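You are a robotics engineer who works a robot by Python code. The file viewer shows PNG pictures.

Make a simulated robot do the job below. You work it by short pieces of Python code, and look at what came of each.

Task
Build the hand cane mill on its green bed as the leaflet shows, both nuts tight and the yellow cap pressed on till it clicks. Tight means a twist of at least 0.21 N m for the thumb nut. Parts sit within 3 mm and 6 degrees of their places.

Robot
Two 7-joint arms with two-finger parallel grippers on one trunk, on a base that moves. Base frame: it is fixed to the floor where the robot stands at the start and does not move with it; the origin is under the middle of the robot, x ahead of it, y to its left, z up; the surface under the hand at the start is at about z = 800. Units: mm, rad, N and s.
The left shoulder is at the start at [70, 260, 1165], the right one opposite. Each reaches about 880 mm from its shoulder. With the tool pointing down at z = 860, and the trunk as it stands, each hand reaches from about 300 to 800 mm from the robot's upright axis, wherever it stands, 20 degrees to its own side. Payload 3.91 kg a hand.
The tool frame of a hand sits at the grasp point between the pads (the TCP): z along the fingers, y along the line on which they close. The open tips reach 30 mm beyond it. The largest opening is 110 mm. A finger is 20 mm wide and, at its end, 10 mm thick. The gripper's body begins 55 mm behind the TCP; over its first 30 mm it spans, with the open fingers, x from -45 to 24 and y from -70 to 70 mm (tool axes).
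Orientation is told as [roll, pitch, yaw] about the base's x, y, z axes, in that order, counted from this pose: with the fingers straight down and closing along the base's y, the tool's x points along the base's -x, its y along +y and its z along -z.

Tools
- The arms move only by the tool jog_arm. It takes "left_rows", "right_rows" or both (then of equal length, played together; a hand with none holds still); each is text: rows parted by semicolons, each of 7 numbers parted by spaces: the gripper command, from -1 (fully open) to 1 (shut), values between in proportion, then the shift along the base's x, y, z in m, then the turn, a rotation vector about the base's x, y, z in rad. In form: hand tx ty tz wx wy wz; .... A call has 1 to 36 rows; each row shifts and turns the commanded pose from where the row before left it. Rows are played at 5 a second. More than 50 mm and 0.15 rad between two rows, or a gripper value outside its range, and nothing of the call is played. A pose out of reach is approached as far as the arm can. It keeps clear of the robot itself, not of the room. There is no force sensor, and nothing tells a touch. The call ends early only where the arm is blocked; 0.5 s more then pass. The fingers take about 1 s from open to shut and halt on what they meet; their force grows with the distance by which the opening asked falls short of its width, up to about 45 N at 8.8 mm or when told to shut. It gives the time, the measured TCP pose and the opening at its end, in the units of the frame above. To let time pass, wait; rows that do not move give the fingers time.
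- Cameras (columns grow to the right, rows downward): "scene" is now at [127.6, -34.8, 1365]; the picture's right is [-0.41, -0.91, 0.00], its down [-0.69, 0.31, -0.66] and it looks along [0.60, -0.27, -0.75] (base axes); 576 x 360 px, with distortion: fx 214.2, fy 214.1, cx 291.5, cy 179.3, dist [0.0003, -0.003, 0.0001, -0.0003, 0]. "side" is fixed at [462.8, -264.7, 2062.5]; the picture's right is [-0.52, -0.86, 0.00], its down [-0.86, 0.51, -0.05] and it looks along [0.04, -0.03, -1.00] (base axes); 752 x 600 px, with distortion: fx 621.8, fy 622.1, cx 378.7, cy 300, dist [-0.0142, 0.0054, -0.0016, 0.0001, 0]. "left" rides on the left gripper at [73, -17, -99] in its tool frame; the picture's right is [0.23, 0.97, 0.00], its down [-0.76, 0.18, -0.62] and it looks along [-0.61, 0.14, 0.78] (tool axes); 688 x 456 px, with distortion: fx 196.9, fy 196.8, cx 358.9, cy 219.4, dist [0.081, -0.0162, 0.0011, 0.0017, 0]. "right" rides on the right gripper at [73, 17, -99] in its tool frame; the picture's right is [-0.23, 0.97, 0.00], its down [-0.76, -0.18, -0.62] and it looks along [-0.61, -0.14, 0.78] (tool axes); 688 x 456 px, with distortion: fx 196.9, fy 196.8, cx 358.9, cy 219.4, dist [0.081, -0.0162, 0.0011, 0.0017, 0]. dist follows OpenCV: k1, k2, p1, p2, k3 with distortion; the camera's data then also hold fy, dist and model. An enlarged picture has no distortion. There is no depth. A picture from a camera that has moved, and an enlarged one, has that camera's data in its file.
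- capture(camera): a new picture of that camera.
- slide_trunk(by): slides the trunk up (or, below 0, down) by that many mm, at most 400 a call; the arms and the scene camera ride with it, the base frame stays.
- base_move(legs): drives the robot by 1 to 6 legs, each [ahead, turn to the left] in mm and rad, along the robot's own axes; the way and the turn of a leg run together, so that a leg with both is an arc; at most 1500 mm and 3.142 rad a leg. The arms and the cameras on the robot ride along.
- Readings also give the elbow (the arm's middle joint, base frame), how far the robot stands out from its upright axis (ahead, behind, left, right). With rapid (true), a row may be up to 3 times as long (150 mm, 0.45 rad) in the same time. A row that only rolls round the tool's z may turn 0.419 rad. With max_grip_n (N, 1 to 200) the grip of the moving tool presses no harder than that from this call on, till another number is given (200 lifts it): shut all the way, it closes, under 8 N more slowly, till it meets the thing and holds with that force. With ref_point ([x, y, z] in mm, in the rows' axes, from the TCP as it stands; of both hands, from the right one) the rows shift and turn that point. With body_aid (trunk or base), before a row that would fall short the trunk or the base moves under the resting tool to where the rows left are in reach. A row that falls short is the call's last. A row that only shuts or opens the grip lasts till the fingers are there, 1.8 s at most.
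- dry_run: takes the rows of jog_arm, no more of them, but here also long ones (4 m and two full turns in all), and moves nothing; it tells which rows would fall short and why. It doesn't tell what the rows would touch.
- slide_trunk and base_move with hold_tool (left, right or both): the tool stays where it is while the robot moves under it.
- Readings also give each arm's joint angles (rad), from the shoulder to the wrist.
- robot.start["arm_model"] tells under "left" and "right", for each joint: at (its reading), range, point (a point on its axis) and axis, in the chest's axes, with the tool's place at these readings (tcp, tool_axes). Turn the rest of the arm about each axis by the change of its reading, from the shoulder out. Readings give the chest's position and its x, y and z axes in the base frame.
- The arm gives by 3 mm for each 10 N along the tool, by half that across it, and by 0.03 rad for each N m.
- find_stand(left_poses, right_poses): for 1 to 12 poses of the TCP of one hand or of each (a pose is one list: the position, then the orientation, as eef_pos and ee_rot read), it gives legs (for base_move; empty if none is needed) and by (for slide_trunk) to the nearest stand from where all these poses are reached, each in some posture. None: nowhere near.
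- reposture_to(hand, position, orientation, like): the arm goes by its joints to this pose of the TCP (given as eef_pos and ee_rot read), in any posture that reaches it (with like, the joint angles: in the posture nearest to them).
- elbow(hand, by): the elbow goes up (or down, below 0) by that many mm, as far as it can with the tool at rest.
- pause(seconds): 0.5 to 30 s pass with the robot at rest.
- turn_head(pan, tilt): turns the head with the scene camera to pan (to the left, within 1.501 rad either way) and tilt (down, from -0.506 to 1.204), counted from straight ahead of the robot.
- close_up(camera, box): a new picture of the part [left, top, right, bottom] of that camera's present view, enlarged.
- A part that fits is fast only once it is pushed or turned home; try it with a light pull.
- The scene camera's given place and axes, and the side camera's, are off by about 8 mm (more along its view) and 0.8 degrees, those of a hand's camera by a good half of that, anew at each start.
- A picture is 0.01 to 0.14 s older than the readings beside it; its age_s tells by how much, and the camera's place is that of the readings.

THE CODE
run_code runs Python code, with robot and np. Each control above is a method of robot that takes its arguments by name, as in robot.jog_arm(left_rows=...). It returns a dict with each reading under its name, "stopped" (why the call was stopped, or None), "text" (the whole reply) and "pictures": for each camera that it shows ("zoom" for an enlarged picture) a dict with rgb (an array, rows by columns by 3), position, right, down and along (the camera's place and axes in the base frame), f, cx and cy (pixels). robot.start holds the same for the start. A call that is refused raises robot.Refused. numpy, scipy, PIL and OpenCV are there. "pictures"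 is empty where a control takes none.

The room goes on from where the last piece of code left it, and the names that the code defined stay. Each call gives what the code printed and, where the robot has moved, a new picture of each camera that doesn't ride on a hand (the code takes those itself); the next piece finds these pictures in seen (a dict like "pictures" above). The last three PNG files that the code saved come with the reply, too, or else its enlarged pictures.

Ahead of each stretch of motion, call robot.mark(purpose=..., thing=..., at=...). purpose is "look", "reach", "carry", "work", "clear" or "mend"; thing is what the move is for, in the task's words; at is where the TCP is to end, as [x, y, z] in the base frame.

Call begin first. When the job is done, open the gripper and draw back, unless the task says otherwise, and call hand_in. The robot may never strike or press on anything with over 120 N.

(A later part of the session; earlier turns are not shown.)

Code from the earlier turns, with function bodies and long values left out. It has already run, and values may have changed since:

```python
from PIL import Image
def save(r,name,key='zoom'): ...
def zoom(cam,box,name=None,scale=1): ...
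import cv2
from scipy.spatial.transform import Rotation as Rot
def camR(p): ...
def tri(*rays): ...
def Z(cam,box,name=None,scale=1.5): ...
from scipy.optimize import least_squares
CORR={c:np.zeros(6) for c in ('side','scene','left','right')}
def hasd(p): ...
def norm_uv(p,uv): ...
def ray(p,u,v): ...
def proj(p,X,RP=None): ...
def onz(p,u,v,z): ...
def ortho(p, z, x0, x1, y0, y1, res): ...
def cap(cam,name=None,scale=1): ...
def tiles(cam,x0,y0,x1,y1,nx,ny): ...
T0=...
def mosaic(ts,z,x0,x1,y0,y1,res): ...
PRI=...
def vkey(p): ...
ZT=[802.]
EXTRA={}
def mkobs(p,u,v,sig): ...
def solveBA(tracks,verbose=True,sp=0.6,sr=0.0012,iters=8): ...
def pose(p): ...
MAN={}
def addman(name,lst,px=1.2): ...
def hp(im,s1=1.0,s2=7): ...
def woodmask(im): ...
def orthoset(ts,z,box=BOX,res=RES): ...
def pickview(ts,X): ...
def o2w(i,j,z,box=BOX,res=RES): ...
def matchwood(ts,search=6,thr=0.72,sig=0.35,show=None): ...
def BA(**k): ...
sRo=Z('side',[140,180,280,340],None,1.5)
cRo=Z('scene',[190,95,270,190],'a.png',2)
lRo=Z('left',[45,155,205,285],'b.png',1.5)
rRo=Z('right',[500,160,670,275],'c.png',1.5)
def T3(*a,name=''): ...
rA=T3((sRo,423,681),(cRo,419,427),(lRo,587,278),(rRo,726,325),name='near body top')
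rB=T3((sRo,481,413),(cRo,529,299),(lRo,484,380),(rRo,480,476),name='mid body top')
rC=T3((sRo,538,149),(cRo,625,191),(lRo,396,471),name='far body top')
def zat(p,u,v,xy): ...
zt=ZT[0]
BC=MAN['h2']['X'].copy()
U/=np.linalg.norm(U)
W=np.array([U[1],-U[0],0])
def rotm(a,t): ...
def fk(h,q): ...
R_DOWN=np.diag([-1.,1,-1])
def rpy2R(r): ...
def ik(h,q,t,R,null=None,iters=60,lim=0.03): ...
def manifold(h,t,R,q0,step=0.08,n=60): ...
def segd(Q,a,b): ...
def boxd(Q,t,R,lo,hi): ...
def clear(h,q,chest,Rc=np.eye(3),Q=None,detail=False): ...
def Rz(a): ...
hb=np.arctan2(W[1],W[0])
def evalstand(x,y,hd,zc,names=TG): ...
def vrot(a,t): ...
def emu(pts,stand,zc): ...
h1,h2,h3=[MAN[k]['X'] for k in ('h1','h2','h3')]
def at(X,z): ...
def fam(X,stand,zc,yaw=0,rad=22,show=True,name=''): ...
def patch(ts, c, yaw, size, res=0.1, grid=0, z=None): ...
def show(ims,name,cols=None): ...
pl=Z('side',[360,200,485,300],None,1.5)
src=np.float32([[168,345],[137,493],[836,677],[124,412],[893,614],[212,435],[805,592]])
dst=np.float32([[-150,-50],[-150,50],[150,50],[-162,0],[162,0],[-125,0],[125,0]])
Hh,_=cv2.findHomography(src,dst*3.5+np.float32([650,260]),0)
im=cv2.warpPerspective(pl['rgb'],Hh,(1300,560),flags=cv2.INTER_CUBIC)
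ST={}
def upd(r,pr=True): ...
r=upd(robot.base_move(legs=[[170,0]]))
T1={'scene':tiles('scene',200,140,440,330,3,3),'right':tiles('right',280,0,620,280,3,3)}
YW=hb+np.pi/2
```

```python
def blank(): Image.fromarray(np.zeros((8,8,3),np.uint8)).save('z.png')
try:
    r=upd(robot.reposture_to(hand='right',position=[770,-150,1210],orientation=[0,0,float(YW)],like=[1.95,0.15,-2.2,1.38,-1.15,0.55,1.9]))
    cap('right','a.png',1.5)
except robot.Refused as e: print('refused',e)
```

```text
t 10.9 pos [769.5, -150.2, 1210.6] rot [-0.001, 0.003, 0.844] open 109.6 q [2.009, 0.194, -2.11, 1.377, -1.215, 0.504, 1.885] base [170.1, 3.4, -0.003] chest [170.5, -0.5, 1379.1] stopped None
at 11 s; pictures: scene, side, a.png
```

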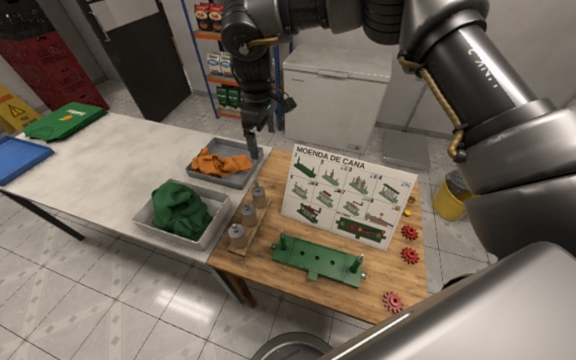

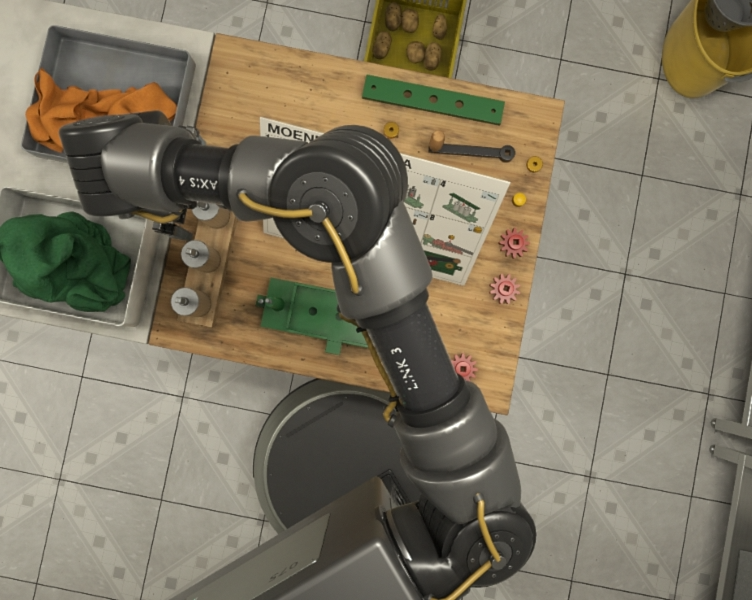

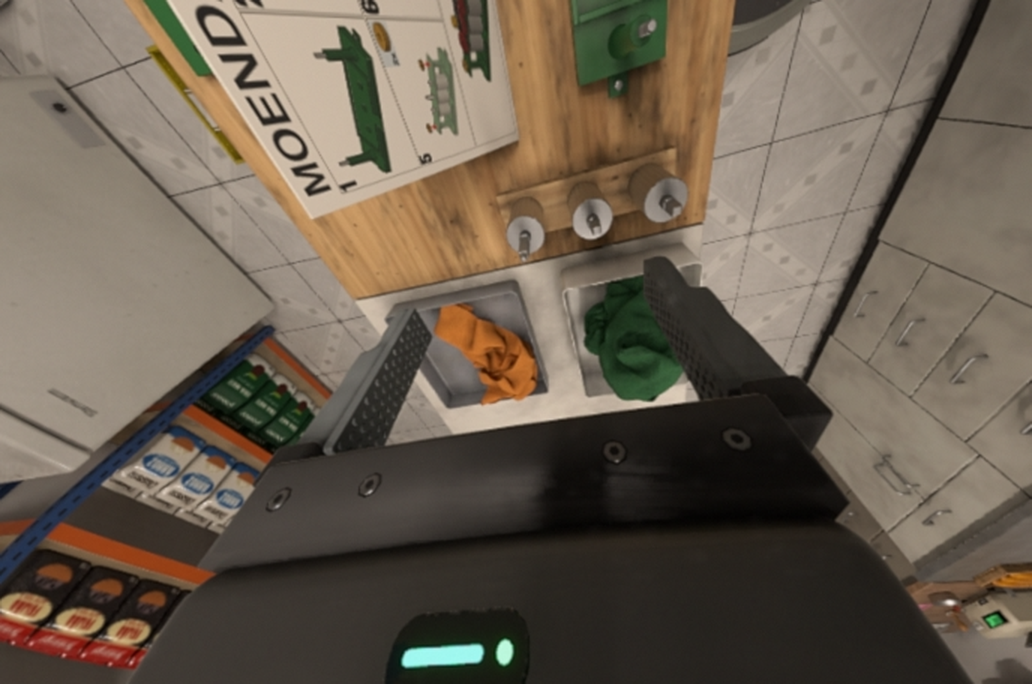

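```python
def handtiles(): return tiles('right',160,0,560,270,3,3)
T2={'right':handtiles(),'scene':tiles('scene',200,140,440,330,3,3)}
for c in T2: matchwood(T2[c],search=8)
BA()
def toolpose(p):
    # tool pose that belongs to a hand-camera picture, with the adjustment's correction for that stop
    if '_R' not in p: p['_R']=camR(p)
    R=p['_R']@RC_T.T; P=np.array(p['position'],float)-R@PC_T
    e=EXTRA.get(vkey(p))
    if e is not None: R=Rot.from_rotvec(e[:3]).as_matrix()@R; P=P+e[3:]
    return R,P
LOG=[(robot.start['right_eef_pos'],robot.start['right_ee_rot'],T0['right'][0]),([549.4,-509.9,1394.2],[-0.001,0.0,-0.002],T1['right'][0]),(ST['right_eef_pos'],ST['right_ee_rot'],T2['right'][0])]
for P,rp,p in LOG:
    R=rpy2R(rp); print(R.T@(p['position']-np.array(P)), Rot.from_matrix(R.T@camR(p)).as_rotvec()*1000)
RC_T=Rot.from_matrix([rpy2R(rp).T@camR(p) for P,rp,p in LOG]).mean().as_matrix(); PC_T=np.array([73.,17,-99])
fL=Z('right',[215,180,330,310],'a.png',1.5); fR=Z('right',[400,150,515,280],'b.png',1.5); fS=Z('scene',[215,90,311,165],'c.png',2)
```

```text
right matches 72 median off [ 1.46  2.98 -0.  ]
scene matches 109 median off [-0.12  0.29 -0.  ]
side rot mrad [10.3   6.83 -4.23] t [ 4.53 -2.57  0.05] sd [1.   1.07 2.18] [1.69 1.69 2.68] n 191 med res 0.05
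scene rot mrad [ 4.98 -2.77 -5.18] t [-4.73 -1.4  12.71] sd [0.8  1.72 1.75] [1.11 1.7  2.  ] n 325 med res 0.09
left rot mrad [ 4.01  4.13 -9.09] t [ 1.15  0.75 -2.92] sd [1.72 1.9  2.1 ] [1.45 1.74 2.19] n 45 med res 0.10
right rot mrad [ 0.41 -2.03  7.58] t [ 2.28 -5.51 -4.85] sd [0.98 1.6  1.8 ] [1.41 1.77 2.15] n 271 med res 0.10
zt 804.75 +- 2.63
[ 74.94  17.95 -99.59] [-479.88 -600.49 1720.8 ]
[ 72.84  17.46 -98.12] [-477.83 -600.39 1722.71]
[ 73.9   17.82 -99.  ] [-479.96 -605.37 1723.48]
at 11 s; pictures: a.png, b.png, c.png
```

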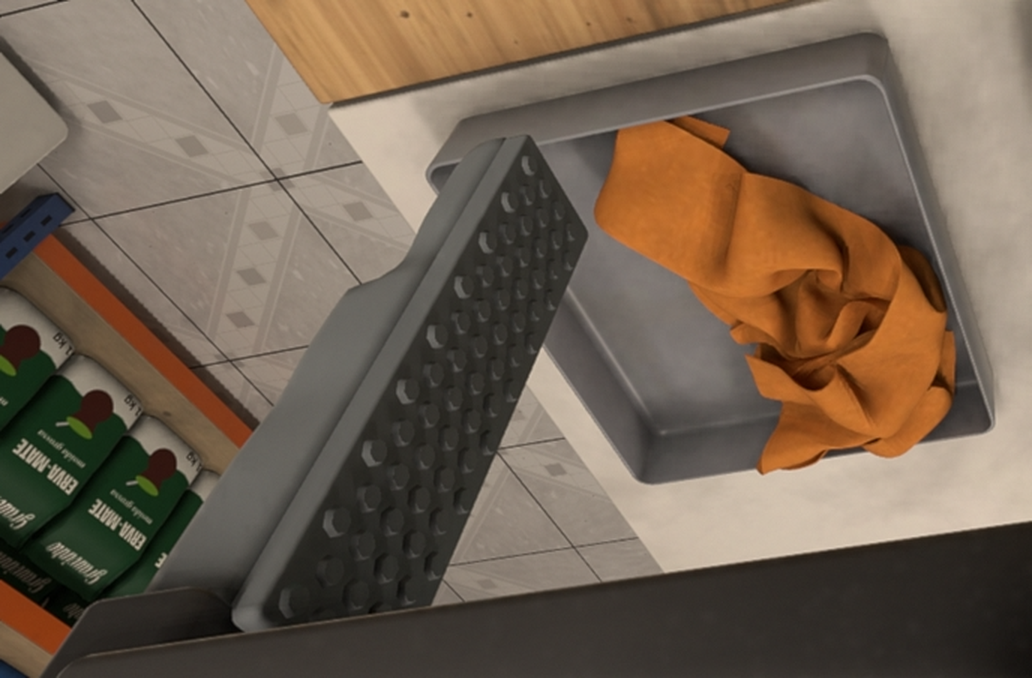

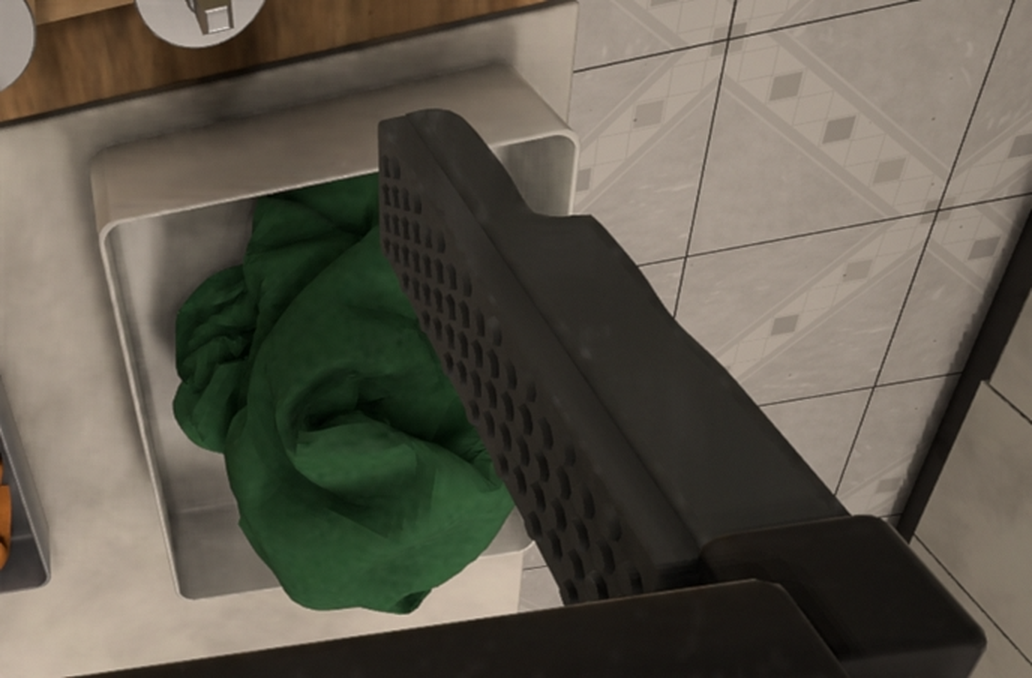

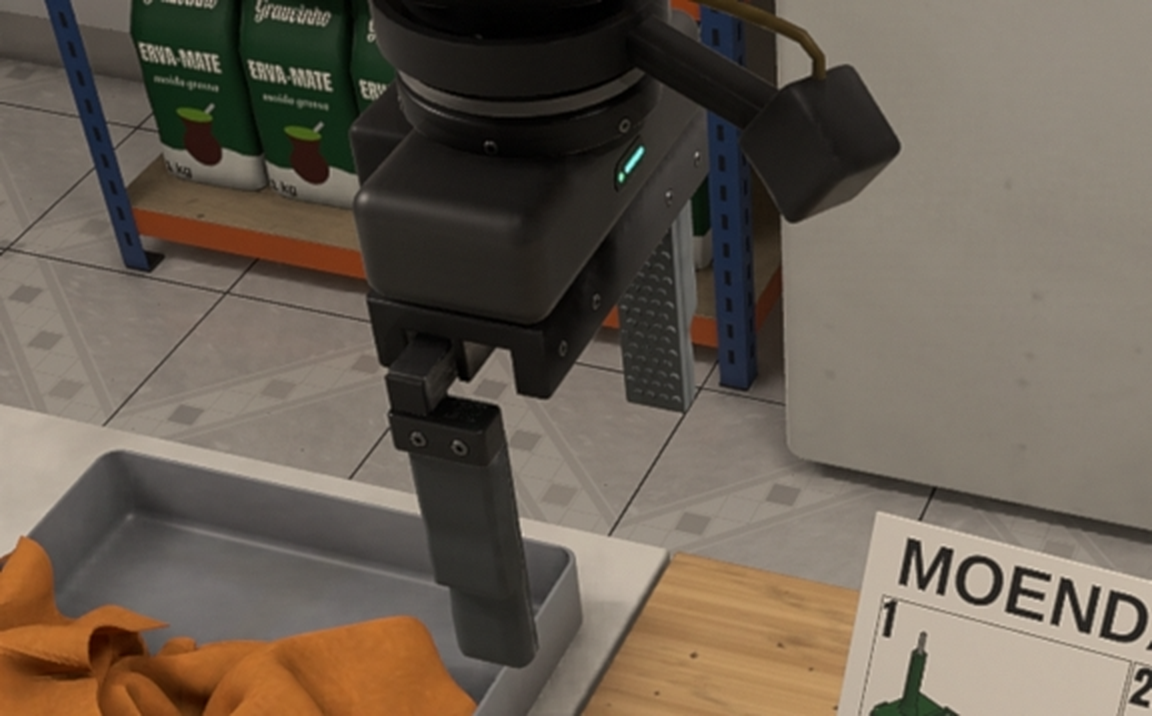

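```python
def tray(p,u,v):
    d=CORR['right']; R=RC_T@Rot.from_rotvec(d[:3]).as_matrix(); P=PC_T+RC_T@d[3:]
    xy=norm_uv(p,[u,v])[0]; dd=R@np.r_[xy,1]; return P,dd/np.linalg.norm(dd)
print('cam in tool',tray(fL,0,0)[0])
FT=[(fL,528,134),(fL,588,236),(fR,379,121),(fR,380,255)]
for a in FT:
    o,d=tray(*a); print(o+d*(30-o[2])/d[2])
Rt,Pt=toolpose(fL)
for a,b in (((fL,528,134),(fS,685,412)),((fL,588,236),(fS,627,402)),((fR,379,121),(fS,538,655))):
    X,e=tri(ray(*a),ray(*b)); print(Rt.T@(X-Pt),e)
print(Pt,ST['right_eef_pos'],Rot.from_matrix(Rt@R_DOWN.T).as_euler('xyz')*1e3)
```

```text
cam in tool [ 79.63  20.87 -99.36]
[  8.34 -62.24  30.  ]
[-12.18 -62.47  30.  ]
[ 8.11 54.58 30.  ]
[-13.73  54.29  30.  ]
[ 11.76 -58.51  24.45] [0.20463338537116935, 0.204633385371068]
[ -7.96 -58.95  25.13] [0.5151121623521174, 0.515112162352219]
[10.81 53.68 26.73] [0.6707806702997114, 0.6707806702996172]
[ 768.53 -150.65 1210.21] [769.5, -150.2, 1210.6] [ -1.74   1.57 842.04]
at 11 s; pictures: none, as the robot has not moved
```

```python
PC_T=np.array([73.3,17.3,-99.])
STOPS={}   # vkey -> (R0cam,P0cam,TCP reading,rot reading)
def regstop(p,P,rp):
    if '_R' not in p: p['_R']=camR(p)
    STOPS[vkey(p)]=(p['_R'],np.array(p['position'],float),np.array(P,float),rpy2R(rp))
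for P,rp,p in LOG: regstop(p,P,rp)
AUX=np.array([10.,1.0]); AUX0=np.array([10.,0.7]); AUXS=np.array([0.7,1.0])
FOBS=[]  # (obs, handkey, sx, sy, opening)
def addf(p,u,v,hand_p,sx,sy,op,px=2.): FOBS.append((mkobs(p,u,v,px/p['f']),vkey(hand_p),sx,sy,op))
for a,(sx,sy) in zip(FT,((1,-1),(-1,-1),(1,1),(-1,1))): addf(*a,fL,sx,sy,109.6,4.)
addf(fS,685,412,fL,1,-1,109.6,3.);addf(fS,627,402,fL,-1,-1,109.6,3.);addf(fS,538,655,fL,1,1,109.6,4.)
def solveBA(tracks,verbose=True,sp=0.6,sr=0.0013,iters=5):
    cams=list(CORR); keys=sorted({o['key'] for t in tracks for o in t['obs'] if o['cam']!='side'})
    kid={k:i for i,k in enumerate(keys)}
    nc=6*len(cams)+6*len(keys)+3
    x=np.zeros(nc)
    for i,c in enumerate(cams): x[6*i:6*i+6]=CORR[c]
    for k,i in kid.items(): x[24+6*i:30+6*i]=EXTRA.get(k,np.zeros(6))
    x[-1]=ZT[0]; x[-3:-1]=AUX
    pw=np.r_[np.concatenate([1/PRI[c] for c in cams]),np.tile(1/np.r_[[sr]*3,[sp]*3],len(keys)),1/AUXS,1/20.]
    x0=np.zeros(nc); x0[-1]=800; x0[-3:-1]=AUX0
    def getpose(o,x):
        ci=cams.index(o['cam']); d=x[6*ci:6*ci+6]
        R=o['R0']@cv2.Rodrigues(d[:3])[0]; P=o['P0']+o['R0']@d[3:]
        if o['key'] in kid:
            e=x[24+6*kid[o['key']]:][:6]; R=cv2.Rodrigues(e[:3])[0]@R; P=P+e[3:]
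        return R,P
    def gettool(k,x):
        R0,P0=STOPS[k][:2]; d=x[18:24]; e=x[24+6*kid[k]:][:6]
        R=cv2.Rodrigues(e[:3])[0]@R0@RC_T.T; P=P0+R0@d[3:]+e[3:]
        return R,P-R@(PC_T+RC_T@d[3:])
    def sk(v): return np.array([[0,-v[2],v[1]],[v[2],0,-v[0]],[-v[1],v[0],0]])
    def basis(o):
        if 'E' not in o:
            b=np.r_[o['xy'],1]; b/=np.linalg.norm(b); e1=np.cross([0,1,0],b); e1/=np.linalg.norm(e1); o['E']=np.array([e1,np.cross(b,e1)])
        return o['E']
    def kidx(k): return list(range(24+6*kid[k],30+6*kid[k])) if k in kid else []
    gen=[]
    for k in STOPS:
        if k in kid:
            def f(x,k=k):
                R,P=gettool(k,x); return np.r_[(P-STOPS[k][2])/sp,cv2.Rodrigues(R@STOPS[k][3].T)[0].ravel()/(sr*1.3)]
            gen.append((f,kidx(k)))
    for o,hk,sx,sy,op in FOBS:
        if hk not in kid: continue
        def f(x,o=o,hk=hk,sx=sx,sy=sy,op=op):
            R,P=gettool(hk,x); X=P+R@np.array([sx*x[-3],sy*(op/2+x[-2]),30.]); Rc,Pc=getpose(o,x); c=Rc.T@(X-Pc)
            return basis(o)@c/np.linalg.norm(c)/o['sig']
        ci=cams.index(o['cam']); gen.append((f,sorted(set(kidx(hk)+kidx(o['key'])+list(range(18,24))+list(range(6*ci,6*ci+6))+[nc-3,nc-2]))))
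    for t in tracks:
        if t.get('init'): continue
        rs=[]
        for o in t['obs']:
            R,P=getpose(o,x); d=R@np.r_[o['xy'],1]; rs.append((P,d/np.linalg.norm(d)))
        t['X']=np.mean([o+d*(x[-1]-o[2])/d[2] for o,d in rs],0) if t['kind']=='table' else tri(*rs)[0]; t['init']=True
    for it in range(iters):
        H=np.diag(pw**2); g=pw**2*(x-x0); store=[]; cache={}; allr=[]; fres=[]
        for f,idx in gen:
            r=f(x); J=np.zeros((len(r),len(idx)))
            for a,i in enumerate(idx):
                xx=x.copy(); xx[i]+=1e-5; J[:,a]=(f(xx)-r)/1e-5
            H[np.ix_(idx,idx)]+=J.T@J; g[idx]+=J.T@r
            if len(r)==2: fres.append(np.linalg.norm(r))
        for t in tracks:
            if t['kind']=='table': t['X'][2]=x[-1]
            Jc=[];Jp=[];r=[]
            for o in t['obs']:
                if o['key'] not in cache: cache[o['key']]=getpose(o,x)
                R,P=cache[o['key']]; dX=t['X']-P; c=R.T@dX; E=basis(o)
                n=np.linalg.norm(c); rr=E@c/n/o['sig']; A=E/n/o['sig']
                w=1/np.sqrt(1+(rr@rr)/4) if it>0 else 1/np.sqrt(1+(rr@rr)/400)
                o['res']=np.linalg.norm(rr)*o['sig']*n; allr.append((o['cam'],o['res']))
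                J=np.zeros((2,nc)); ci=cams.index(o['cam']); JX=A@R.T
                J[:,6*ci:6*ci+3]=A@sk(c); J[:,6*ci+3:6*ci+6]=-JX@o['R0']
                if o['key'] in kid:
                    j=24+6*kid[o['key']]; J[:,j:j+3]=JX@sk(dX); J[:,j+3:j+6]=-JX
                if t['kind']=='table': J[:,-1]=JX[:,2]; JX=JX[:,:2]
                Jc.append(J*w);Jp.append(JX*w);r.append(rr*w)
            Jc=np.vstack(Jc);Jp=np.vstack(Jp);r=np.concatenate(r)
            idx=np.nonzero(np.abs(Jc).sum(0))[0]; Jc=Jc[:,idx]
            Vi=np.linalg.inv(Jp.T@Jp+1e-9*np.eye(Jp.shape[1])); Wm=Jc.T@Jp; gp=Jp.T@r
            H[np.ix_(idx,idx)]+=Jc.T@Jc-Wm@Vi@Wm.T; g[idx]+=Jc.T@r-Wm@Vi@gp; store.append((idx,Vi,Wm,gp))
        dx=-np.linalg.solve(H,g); x+=dx
        for t,(idx,Vi,Wm,gp) in zip(tracks,store):
            dp=-Vi@(gp+Wm.T@dx[idx]); t['X'][:len(dp)]+=dp
    for i,c in enumerate(cams): CORR[c]=x[6*i:6*i+6].copy()
    for k,i in kid.items(): EXTRA[k]=x[24+6*i:30+6*i].copy()
    ZT[0]=x[-1]; AUX[:]=x[-3:-1]
    sd=np.sqrt(np.diag(np.linalg.inv(H)))
    if verbose:
        for i,c in enumerate(cams):
            rr=[b for a,b in allr if a==c]
            print(c,'rot mrad',CORR[c][:3]*1e3,'t',CORR[c][3:],'sd',sd[6*i:6*i+3]*1e3,sd[6*i+3:6*i+6],'n',len(rr),'med res %.2f'%(np.median(rr) if rr else 0))
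        print('zt %.2f +- %.2f'%(x[-1],sd[-1]),'aux',AUX,'finger res',np.array(fres))
def toolpose(p):
    R,P=pose(p); d=CORR['right']; Rt=R@Rot.from_rotvec(d[:3]).as_matrix().T@RC_T.T
    return Rt,P-Rt@(PC_T+RC_T@d[3:])
def rpy(R): return Rot.from_matrix(R@R_DOWN.T).as_euler('xyz')
BA(iters=8)
print('cam in tool',tray(fL,0,0)[0])
for a in FT:
    o,d=tray(*a); print(o+d*(30-o[2])/d[2])
for P,rp,p in LOG:
    Rt,Pt=toolpose(p); print(Pt,P,rpy(Rt)*1e3,rp)
for k in ('h1','h2','h3','sL','sR'): print(k,MAN[k]['X'])
blank()
```

```text
side rot mrad [10.37  6.29 -7.44] t [ 3.1  -1.3   5.27] sd [0.98 1.01 1.22] [1.24 1.27 1.15] n 191 med res 0.05
scene rot mrad [ 4.96 -5.   -7.53] t [-5.44  1.83 15.5 ] sd [0.85 1.25 1.16] [0.8  0.66 1.06] n 325 med res 0.09
left rot mrad [  4.05   6.05 -11.25] t [ 2.32 -2.48 -1.06] sd [1.77 1.64 1.69] [1.16 1.12 1.39] n 45 med res 0.09
right rot mrad [0.04 0.27 5.21] t [ 4.83 -8.08 -1.5 ] sd [0.85 1.06 1.09] [0.36 0.33 1.05] n 271 med res 0.10
zt 801.70 +- 1.21 aux [10.15  1.67] finger res [0.22 0.51 0.09 1.24 0.61 1.17 0.93]
cam in tool [ 79.27  23.65 -95.14]
[  9.99 -56.5   30.  ]
[ -9.87 -56.67  30.  ]
[10.12 56.52 30.  ]
[-11.02  56.31  30.  ]
[ 376.87 -509.64 1179.67] [377.6, -509.8, 1179.1] [-0.8  -0.66 -1.48] [-0.001, -0.001, -0.002]
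[ 549.26 -509.43 1393.77] [549.4, -509.9, 1394.2] [-0.52  1.36 -1.1 ] [-0.001, 0.0, -0.002]
[ 769.49 -150.45 1210.39] [769.5, -150.2, 1210.6] [ -1.89   0.93 842.06] [-0.001, 0.003, 0.844]
h1 [ 570.55 -189.92  825.79]
h2 [ 534.65 -230.25  825.88]
h3 [ 498.86 -270.54  825.78]
sL [ 617.61 -136.91  948.65]
sR [ 451.7  -323.28  949.22]
at 11 s; pictures: z.png
```

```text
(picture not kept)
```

```python
from scipy.ndimage import map_coordinates, gaussian_filter1d
PRI={'side':np.r_[[.009]*3,8,8,12],'scene':np.r_[[.009]*3,8,8,12],'left':np.r_[[.006]*3,5,5,7],'right':np.r_[[.006]*3,5,5,7]}
BA()
def bedframe():
    global BC,U,W,hb,h1,h2,h3,sL,sR,zt,YW
    h1,h2,h3,sL,sR=[MAN[k]['X'].copy() for k in ('h1','h2','h3','sL','sR')]
    BC=(h1+h2+h3)/3; U=(sL-sR)*125+(h1-h3)*54;U[2]=0;U/=np.linalg.norm(U); W=np.array([U[1],-U[0],0]); hb=np.arctan2(W[1],W[0]); zt=ZT[0]; YW=hb+np.pi/2
bedframe(); print(BC,np.degrees(hb),zt)
def circ(c,r,a0=0,a1=360,n=48,R=None):
    a=np.radians(np.linspace(a0,a1,n,endpoint=(a1-a0)%360!=0)); Pn=np.c_[np.cos(a),np.sin(a),0*a]; Tn=np.c_[-np.sin(a),np.cos(a),0*a]
    if R is not None: Pn=Pn@R.T; Tn=Tn@R.T
    return np.array(c)+r*Pn,Tn
def line(a,b,n=12):
    a=np.array(a,float);b=np.array(b,float); return a+np.linspace(0,1,n)[:,None]*(b-a),np.tile((b-a)/np.linalg.norm(b-a),(n,1))
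def cat(*c): return np.vstack([a for a,b in c]),np.vstack([b for a,b in c])
def edgefit(items,x0,rng_mm=(1.5,0.8,0.5),prior=None,draw=None,minG=3.,pr=True):
    # items: (picture, f(x)->(points,tangents)); finds the strongest edge along each normal and fits x
    x=np.array(x0,float); RPs=[pose(p) for p,f in items]
    for p,f in items:
        if '_g' not in p: p['_g']=cv2.GaussianBlur(p['rgb'].astype(np.float32),(0,0),0.8)
    for rg in rng_mm:
        meas=[]
        for (p,f),RP_ in zip(items,RPs):
            X,Tn=f(x); uv=proj(p,X,RP_); t=proj(p,X+0.1*Tn,RP_)-uv; t/=np.linalg.norm(t,axis=1)[:,None]+1e-12; nn=np.c_[-t[:,1],t[:,0]]
            sc=p['f']/((X-RP_[1])@RP_[0][:,2]); L=max(2.5,rg*np.median(sc)); s=np.arange(-L-1,L+1.01,0.25)
            prof=0
            for off in (-2,0,2):
                Q=uv[:,None,:]+s[None,:,None]*nn[:,None,:]+off*t[:,None,:]
                prof=prof+np.stack([map_coordinates(p['_g'][...,c],[Q[...,1],Q[...,0]],order=1,mode='nearest') for c in range(3)],-1)/3
            G=np.linalg.norm(gaussian_filter1d(prof,2,axis=1,order=1),axis=2)*4
            Gw=G*np.exp(-0.5*(s/(1.2*L))**2); k=Gw[:,3:-3].argmax(1)+3; ii=np.arange(len(k))
            h,w=p['rgb'].shape[:2]
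            good=(G[ii,k]>minG)&(k>3)&(k<len(s)-4)&(uv[:,0]>3)&(uv[:,0]<w-4)&(uv[:,1]>3)&(uv[:,1]<h-4)
            meas.append((uv+s[k][:,None]*nn,nn,good,sc))
        def res(x):
            out=[]
            for (p,f),RP_,(m,nn,good,sc) in zip(items,RPs,meas):
                out.append((((proj(p,f(x)[0],RP_)-m)*nn).sum(1)/sc)[good])
            if prior is not None: out.append((x-np.array(x0))/np.array(prior)*0.1)
            return np.concatenate(out)
        sol=least_squares(res,x,loss='cauchy',f_scale=0.15 if rg<1 else 0.4,x_scale='jac'); x=sol.x
    r=res(x)
    if pr: print('fit',np.round(x,3).tolist(),'n',len(r),'med %.2f'%np.median(np.abs(r)),'inl %.2f'%(np.abs(r)<.25).mean())
    if draw:
        ims={}
        for (p,f),RP_,(m,nn,good,sc) in zip(items,RPs,meas):
            im,l=ims.setdefault(id(p),(p['rgb'].copy(),[])); uv=proj(p,f(x)[0],RP_); l.append(uv)
        outs=[]
        for im,l in ims.values():
            uv=np.vstack(l); h,w=im.shape[:2]; a=np.clip(uv.min(0)-25,0,[w-20,h-20]).astype(int); b=np.clip(uv.max(0)+25,20,[w,h]).astype(int)
            c=im[a[1]:b[1],a[0]:b[0]]; s_=draw[1]/max(c.shape[:2]); c=cv2.resize(c,None,fx=s_,fy=s_,interpolation=cv2.INTER_CUBIC)
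            for u,v in (uv-a+.5)*s_-.5: cv2.circle(c,(int(round(u)),int(round(v))),1,(255,0,255),-1)
            outs.append(c)
        show(outs,draw[0],cols=min(len(outs),draw[2] if len(draw)>2 else 3))
    return x
def pv(ts,X): return pickview(ts,X)[0]
ROL={}
for nm,a in dict(A=((sRo,423,681),(cRo,419,427),(rRo,726,325)),B=((sRo,481,413),(cRo,529,299),(rRo,480,476)),C=((sRo,538,149),(cRo,625,191),(lRo,396,471))).items():
    X=T3(*a,name=nm); f=lambda x:circ(x[:3],x[3])
    ROL[nm]=edgefit([(pv(ts,X),f) for ts in (T0['side'],T1['right'],T2['right'],T2['scene'])],[*X,25],draw=('a.png',350,4))
```

```text
side rot mrad [10.4   6.19 -7.68] t [ 3.19 -1.2   5.26] sd [0.99 1.02 1.26] [1.26 1.3  1.19] n 191 med res 0.05
scene rot mrad [ 4.97 -5.18 -7.7 ] t [-5.39  1.96 15.46] sd [0.85 1.28 1.18] [0.82 0.67 1.11] n 325 med res 0.09
left rot mrad [  4.2    6.27 -11.72] t [ 2.54 -2.73 -1.07] sd [1.82 1.69 1.74] [1.23 1.18 1.47] n 45 med res 0.10
right rot mrad [-0.07  0.41  5.07] t [ 4.84 -8.15 -1.46] sd [0.85 1.09 1.13] [0.36 0.33 1.1 ] n 271 med res 0.10
zt 801.56 +- 1.26 aux [10.15  1.65] finger res [0.18 0.5  0.15 1.14 0.52 1.14 0.98]
[ 534.65 -230.17  825.68] -41.65778727053611 801.5564479054599
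A [697.67  -1.61 913.29] [0.45 0.51 0.43]
fit [698.272, -1.16, 913.501, 25.03] n 184 med 0.03 inl 0.89
B [765.04 -61.06 913.26] [0.54 0.3  0.5 ]
fit [765.473, -60.864, 913.356, 25.055] n 185 med 0.08 inl 0.84
C [ 832.34 -121.07  912.17] [0.38 0.21 0.38]
fit [832.575, -120.744, 913.475, 25.012] n 184 med 0.07 inl 0.72
at 11 s; pictures: a.png
```

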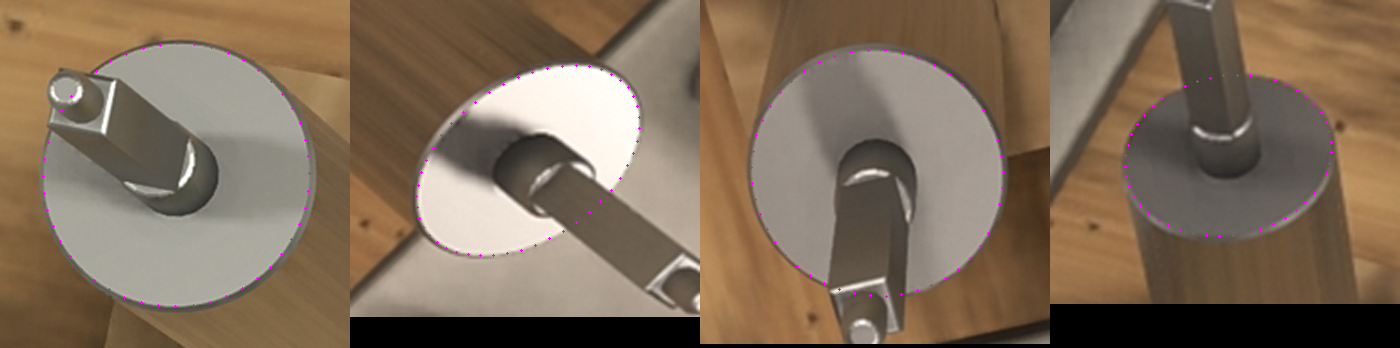

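```python
CMD=dict(p=np.array([770.,-150,1210]),R=rpy2R([0,0,0.8405]),g=-1.)
def G(op): return 1-op/55.
def rowstr(g,d,w): return '%.4f %.6f %.6f %.6f %.6f %.6f %.6f'%(g,*(np.array(d)/1000),*w)
def plan(wps,yaw=None,R=None,g=None,v=220,acc=500,blend=40,gspan=(0,1),rspan=(0,1),vend=0,wmax=0.7,nmin=1):
    pts=[CMD['p']]+[np.array(w,float) for w in wps]; path=[pts[0]]
    for i in range(1,len(pts)-1):
        a,b,c=pts[i-1],pts[i],pts[i+1]; la,lc=np.linalg.norm(b-a),np.linalg.norm(c-b)
        bl=blend[i-1] if np.ndim(blend) else blend
        s=b-(b-a)/la*min(bl,la*(.5 if i>1 else 1)); e=b+(c-b)/lc*min(bl,lc*(.5 if i<len(pts)-2 else 1))
        path+=[(1-t)**2*s+2*t*(1-t)*b+t*t*e for t in np.linspace(0,1,12)]
    path=np.array(path+[pts[-1]]); s=np.r_[0,np.cumsum(np.linalg.norm(np.diff(path,axis=0),axis=1)+1e-9)]; L=s[-1]
    y0=rpy(CMD['R'])[2]; CMD.setdefault('yaw',y0); y0=CMD['yaw']; dy=0 if yaw is None else yaw-y0
    Rt=Rz(dy)@CMD['R'] if R is None else R
    tilt=Rot.from_matrix(Rt@(Rz(dy)@CMD['R']).T).as_rotvec()
    vp=min(v,np.sqrt(L*acc)); T=L/vp+vp/acc if L>1e-3 else 0.2
    n=max(nmin,int(np.ceil(T/0.2)))
    while True:
        t=np.arange(n+1)/n*T; ta=vp/acc
        u=(np.where(t<ta,.5*acc*t*t,np.where(t>T-ta,L-.5*acc*(T-t)**2,vp*(t-ta/2)))/L) if L>1e-3 else t/T
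        fr=np.clip((u-rspan[0])/(rspan[1]-rspan[0]),0,1)
        if np.abs(np.diff(fr)).max()*(abs(dy)+np.linalg.norm(tilt))<=wmax*0.2+1e-9: break
        n+=1
    P=np.c_[[np.interp(u*L,s,path[:,k]) for k in range(3)]].T; g1=CMD['g'] if g is None else g
    fg=np.clip((u-gspan[0])/(gspan[1]-gspan[0]),0,1); Rs=[Rot.from_rotvec(tilt*f).as_matrix()@Rz(dy*f)@CMD['R'] for f in fr]
    rows=[rowstr(CMD['g']+(g1-CMD['g'])*fg[i+1],P[i+1]-P[i],Rot.from_matrix(Rs[i+1]@Rs[i].T).as_rotvec()) for i in range(n)]
    return rows,dict(p=pts[-1],R=Rt,g=g1,yaw=y0+dy)
def jog(rows,end=None,pr=True,**k):
    for i in range(0,len(rows),36):
        r=upd(robot.jog_arm(right_rows='; '.join(rows[i:i+36]),**k),pr)
        if r['stopped']: print('STOPPED',r['text']); break
    if end: CMD.update(end)
    if pr: print('   cmd',CMD['p'],'read-cmd',np.array(r['right_eef_pos'])-CMD['p'],'rot err mrad',Rot.from_matrix(rpy2R(r['right_ee_rot'])@CMD['R'].T).as_rotvec()*1e3)
    return r
def dry(rows):
    t=robot.dry_run(right_rows='; '.join(rows[:36]))['text']; print('dry:',t); return t
def go(wps,check=False,jk={},**k):
    rows,end=plan(wps,**k)
    if check:
        t=dry(rows)
        if 'would fall short: row' in t: raise RuntimeError('dry run falls short')
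    return jog(rows,end,**jk)
def grip(g,**k): return jog([rowstr(g,[0,0,0],[0,0,0])],dict(g=g),**k)
def locate(ba=True,search=5,verbose=False,ts=None):
    ts=ts or handtiles(); regstop(ts[0],ST['right_eef_pos'],ST['right_ee_rot']); matchwood(ts,search=search,sig=0.25)
    BA(verbose=verbose,iters=4); bedframe(); Rt,Pt=toolpose(ts[0])
    print('tool by camera',Pt,'rpy mrad',rpy(Rt)*1e3,'| minus cmd',Pt-CMD['p'],Rot.from_matrix(Rt@CMD['R'].T).as_rotvec()*1e3)
    return ts,Rt,Pt
robot.mark(purpose='reach',thing='middle roller (long shaft)',at=[832.6,-120.7,962])
go([at(ROL['C'],1110),at(ROL['C'],1025)],R=rpy2R([0,0,YW]),g=G(36),check=True)
T3_,Rt,Pt=locate(verbose=True); cap('right','a.png',1.5);
```

```text
dry: every row is in reach
t 12.8 pos [831.6, -118.0, 1024.8] rot [0.001, 0.001, 0.844] open 35.8 q [1.599, -0.061, -2.286, 0.77, -1.045, 0.513, 1.689] base [170.0, 3.4, -0.003] chest [170.3, -0.1, 1379.1] stopped None
["right joints allow a turn about the tool's z of: [1.92, -4.887]"]
   cmd [ 832.57 -120.74 1025.  ] read-cmd [-0.97  2.74 -0.2 ] rot err mrad [-0.08  1.41  0.27]
right matches 39 median off [-0.58 -0.01 -0.02]
side rot mrad [10.58  6.45 -7.84] t [ 2.87 -0.95  5.1 ] sd [0.97 0.98 1.11] [1.22 1.27 1.01] n 191 med res 0.06
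scene rot mrad [ 4.99 -5.24 -7.83] t [-5.44  2.21 15.43] sd [0.85 1.21 1.1 ] [0.74 0.63 0.98] n 325 med res 0.09
left rot mrad [  4.18   6.39 -11.84] t [ 2.87 -2.96 -0.97] sd [1.82 1.66 1.68] [1.05 1.11 1.36] n 45 med res 0.09
right rot mrad [-0.02  0.09  5.05] t [ 4.85 -8.14 -1.42] sd [0.83 0.96 1.01] [0.35 0.32 1.05] n 310 med res 0.11
zt 801.08 +- 1.14 aux [10.14  1.64] finger res [0.17 0.54 0.08 1.17 0.51 1.12 1.02]
tool by camera [ 831.57 -118.3  1025.1 ] rpy mrad [  0.19   2.03 841.1 ] | minus cmd [-1.01  2.44  0.1 ] [-1.39  1.49 -2.63]
at 13 s; pictures: scene, side, a.png
```

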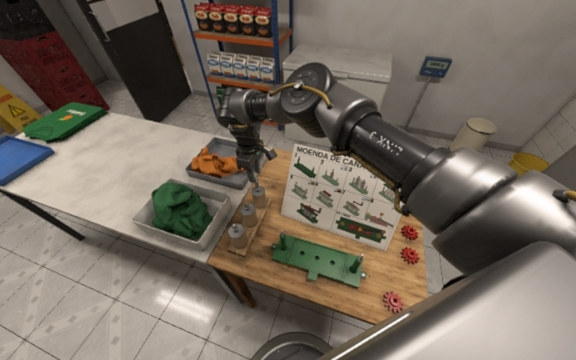

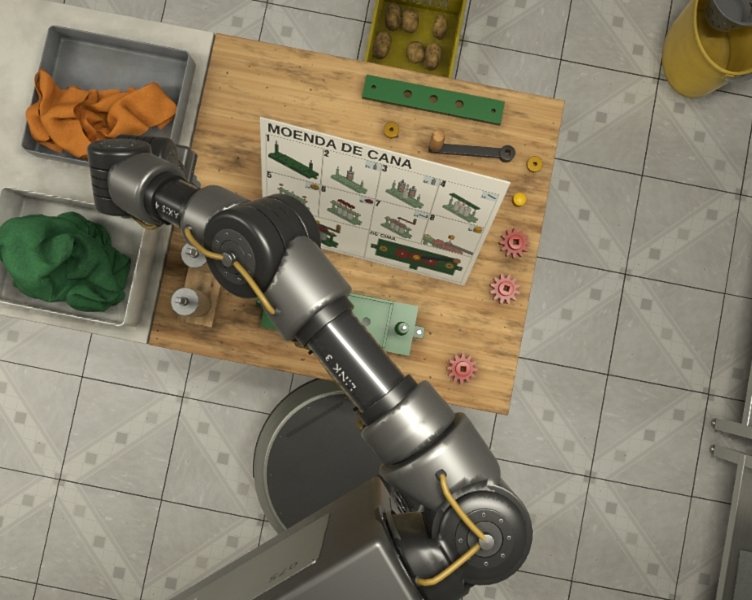

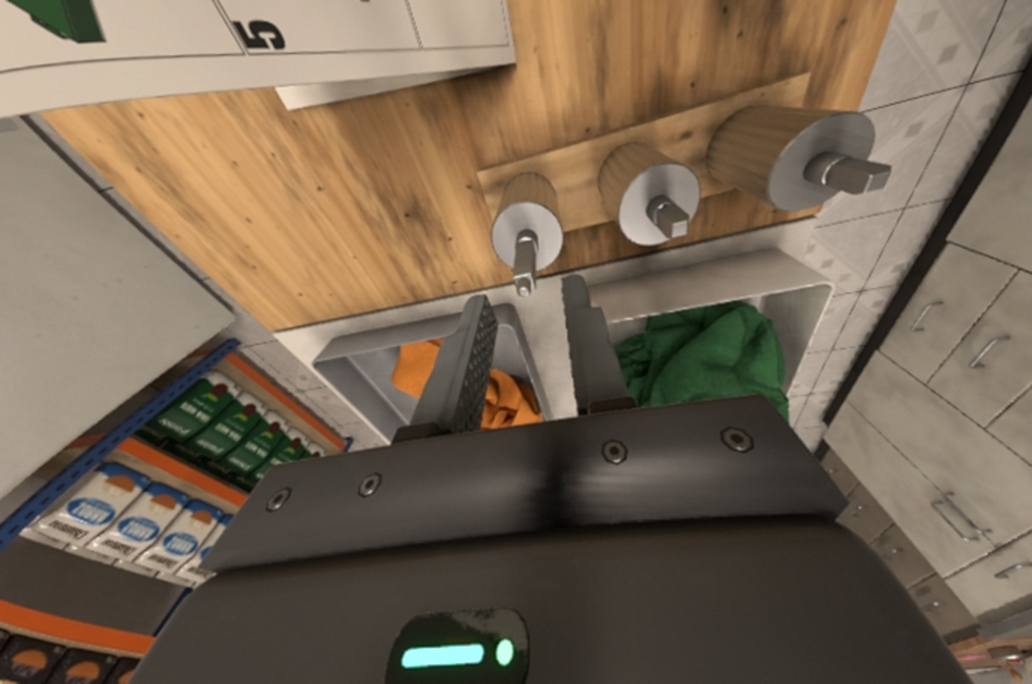

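```python
f=lambda x:circ(x[:3],25)
for nm in 'ABC':
    X=ROL[nm][:3]; ROL[nm]=edgefit([(pv(ts,X),f) for ts in (T0['side'],T1['right'],T2['right'],T3_)],X,draw=('a.png',350,4))
fM=Z('right',[290,160,420,260],'b.png',1.5)
for sx,sy in ((1,-1),(-1,-1),(1,1),(-1,1)): print(sx,sy,proj(fM,Pt+Rt@[sx*AUX[0],sy*(35.8/2+AUX[1]),30]))
```

```text
fit [698.322, -1.014, 913.199] n 156 med 0.08 inl 0.90
fit [765.541, -60.752, 913.084] n 168 med 0.10 inl 0.86
fit [832.776, -120.542, 912.9] n 182 med 0.09 inl 0.79
1 -1 [[297.49 241.55]]
-1 -1 [[356.15 385.07]]
1 1 [[651.7  167.28]]
-1 1 [[683.87 321.95]]
at 13 s; pictures: a.png, b.png
```

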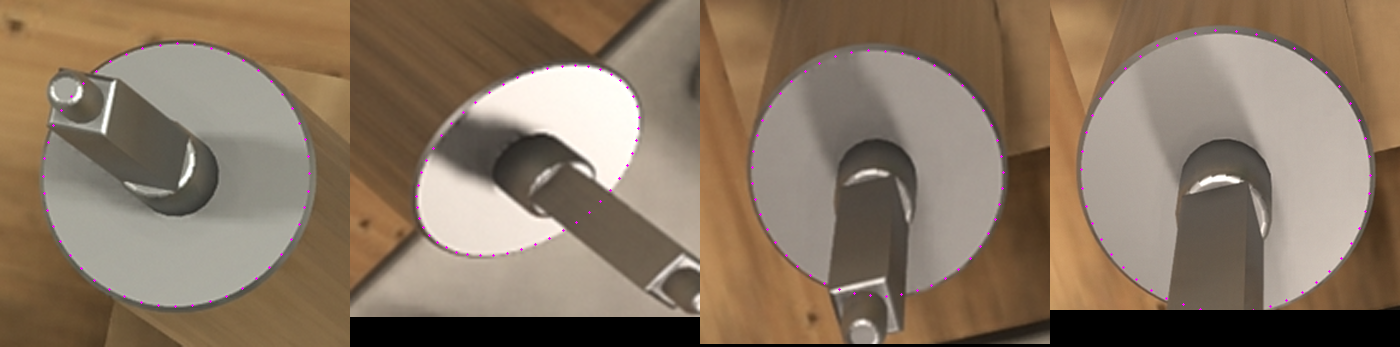

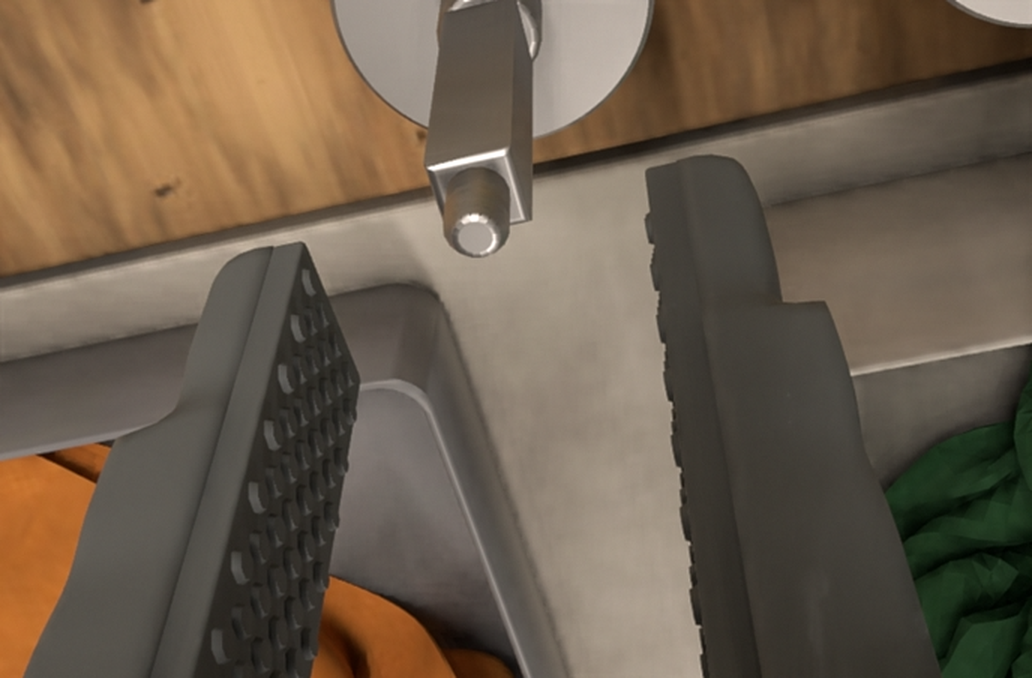

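```python
addf(fM,303,242,fM,1,-1,35.8,3);addf(fM,360,384,fM,-1,-1,35.8,3);addf(fM,645,169,fM,1,1,35.8,3)
BA(); bedframe()
def relto(X,Pt): return CMD['p']+np.array(X)-Pt
ROL['C']=edgefit([(pv(ts,ROL['C']),f) for ts in (T0['side'],T1['right'],T2['right'],T3_)],ROL['C'])
Rt,Pt=toolpose(T3_[0])
tgt=relto(at(ROL['C'],ROL['C'][2]+48.5),Pt)
go([at(tgt,CMD['p'][2]-25),tgt],v=120,acc=300,g=G(26),gspan=(.4,1))
T4,Rt,Pt=locate()
ROL['C']=edgefit([(pv(ts,ROL['C']),f) for ts in (T0['side'],T1['right'],T2['right'],T3_)],ROL['C'])
print('roller in tool',Rt.T@(ROL['C']-Pt))
Z('right',[280,130,440,270],'a.png',1.5);
```

```text
side rot mrad [10.51  6.35 -8.2 ] t [ 2.8  -1.31  5.62] sd [0.97 0.97 1.04] [1.21 1.22 0.93] n 191 med res 0.06
scene rot mrad [ 4.94 -5.53 -8.08] t [-5.45  2.41 16.03] sd [0.85 1.17 1.06] [0.74 0.61 0.88] n 325 med res 0.09
left rot mrad [  4.21   6.6  -12.08] t [ 2.96 -3.24 -0.39] sd [1.82 1.64 1.66] [1.05 1.09 1.29] n 45 med res 0.09
right rot mrad [0.01 0.3  4.75] t [ 4.81 -8.24 -0.63] sd [0.83 0.93 0.96] [0.22 0.22 0.88] n 310 med res 0.11
zt 800.32 +- 0.96 aux [10.04  1.06] finger res [0.38 0.78 0.62 1.08 0.51 1.04 1.53 0.48 0.12 0.74]
fit [833.119, -120.381, 912.202] n 182 med 0.08 inl 0.80
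t 14.7 pos [836.6, -122.0, 961.5] rot [0.003, 0.002, 0.842] open 25.8 q [1.428, -0.15, -2.379, 0.48, -1.002, 0.592, 1.595] base [170.1, 3.4, -0.003] chest [169.6, 1.1, 1377.7] stopped None
["right joints allow a turn about the tool's z of: [1.571, -4.712]"]
   cmd [ 834.13 -122.77  960.62] read-cmd [2.47 0.77 0.88] rot err mrad [ 0.5   3.57 -1.73]
right matches 36 median off [ 0.   -0.28 -0.02]
tool by camera [ 835.64 -122.47  961.55] rpy mrad [  1.84   2.49 841.07] | minus cmd [1.52 0.31 0.93] [-0.63  3.03 -2.66]
fit [833.339, -120.32, 912.095] n 182 med 0.09 inl 0.79
roller in tool [-0.19  3.06 49.46]
at 15 s; pictures: scene, side, a.png
```

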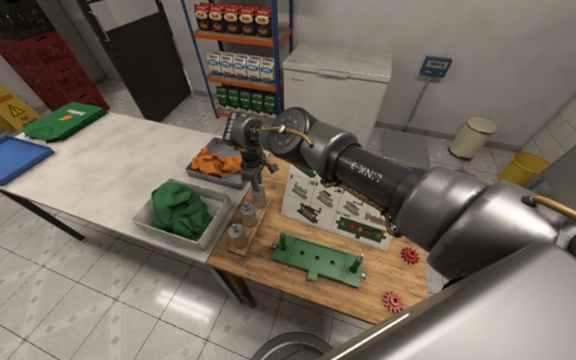

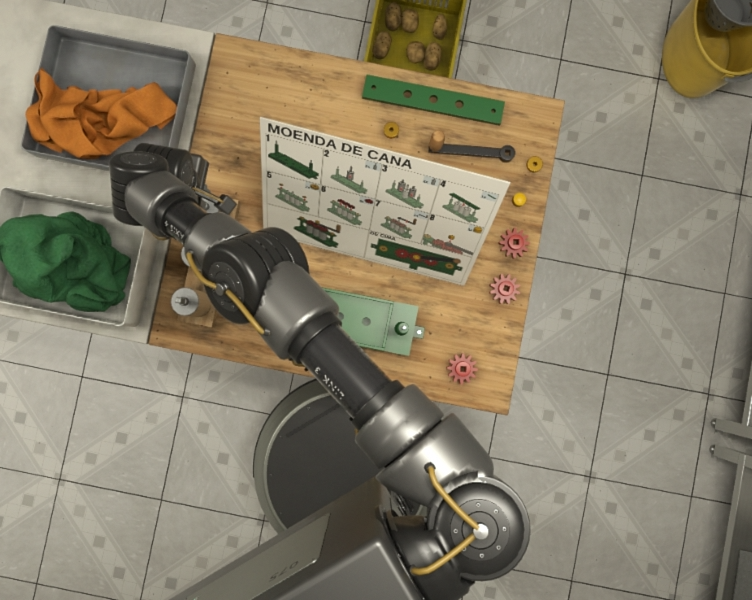

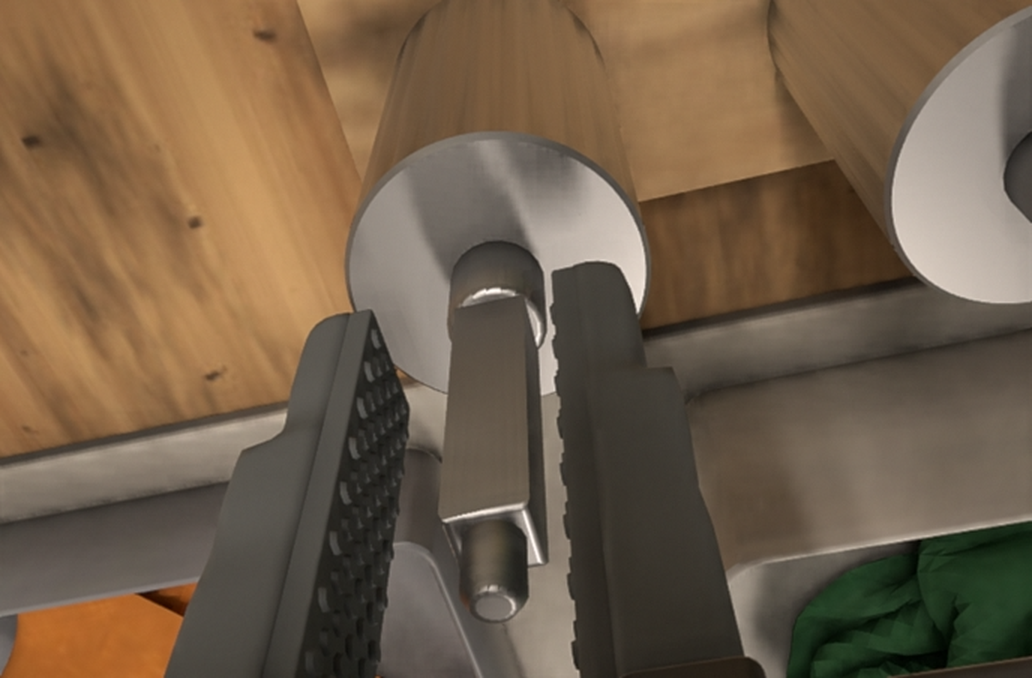

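```python
tgt=relto(at(ROL['C'],ROL['C'][2]+48.5),Pt); P_prev=Pt.copy(); c_prev=CMD['p'].copy()
go([tgt],v=20,acc=100,g=G(20),nmin=2)
T5,Rt,Pt=locate()
print('asked',CMD['p']-c_prev,'got',Pt-P_prev)
ROL['C']=edgefit([(pv(ts,ROL['C']),f) for ts in (T0['side'],T1['right'],T2['right'],T3_)],ROL['C'])
print('roller in tool',Rt.T@(ROL['C']-Pt))
Z('right',[280,130,440,270],'a.png',1.5);
```

```text
t 15.4 pos [831.9, -119.8, 960.5] rot [0.003, 0.002, 0.842] open 19.9 q [1.429, -0.14, -2.344, 0.511, -1.012, 0.552, 1.595] base [170.1, 3.4, -0.003] chest [169.6, 1.0, 1377.7] stopped None
["right joints allow a turn about the tool's z of: [1.571, -4.887]"]
   cmd [ 831.82 -120.63  959.66] read-cmd [0.08 0.83 0.84] rot err mrad [ 0.5   3.57 -1.73]
right matches 38 median off [ 1.27  0.24 -0.01]
tool by camera [ 831.69 -119.71  959.84] rpy mrad [  1.65   2.16 842.04] | minus cmd [-0.14  0.92  0.18] [-0.51  2.66 -1.69]
asked [-2.31  2.15 -0.96] got [-3.96  2.76 -1.71]
fit [833.369, -120.283, 912.329] n 183 med 0.09 inl 0.78
roller in tool [-0.79 -1.72 47.51]
at 15 s; pictures: scene, side, a.png
```

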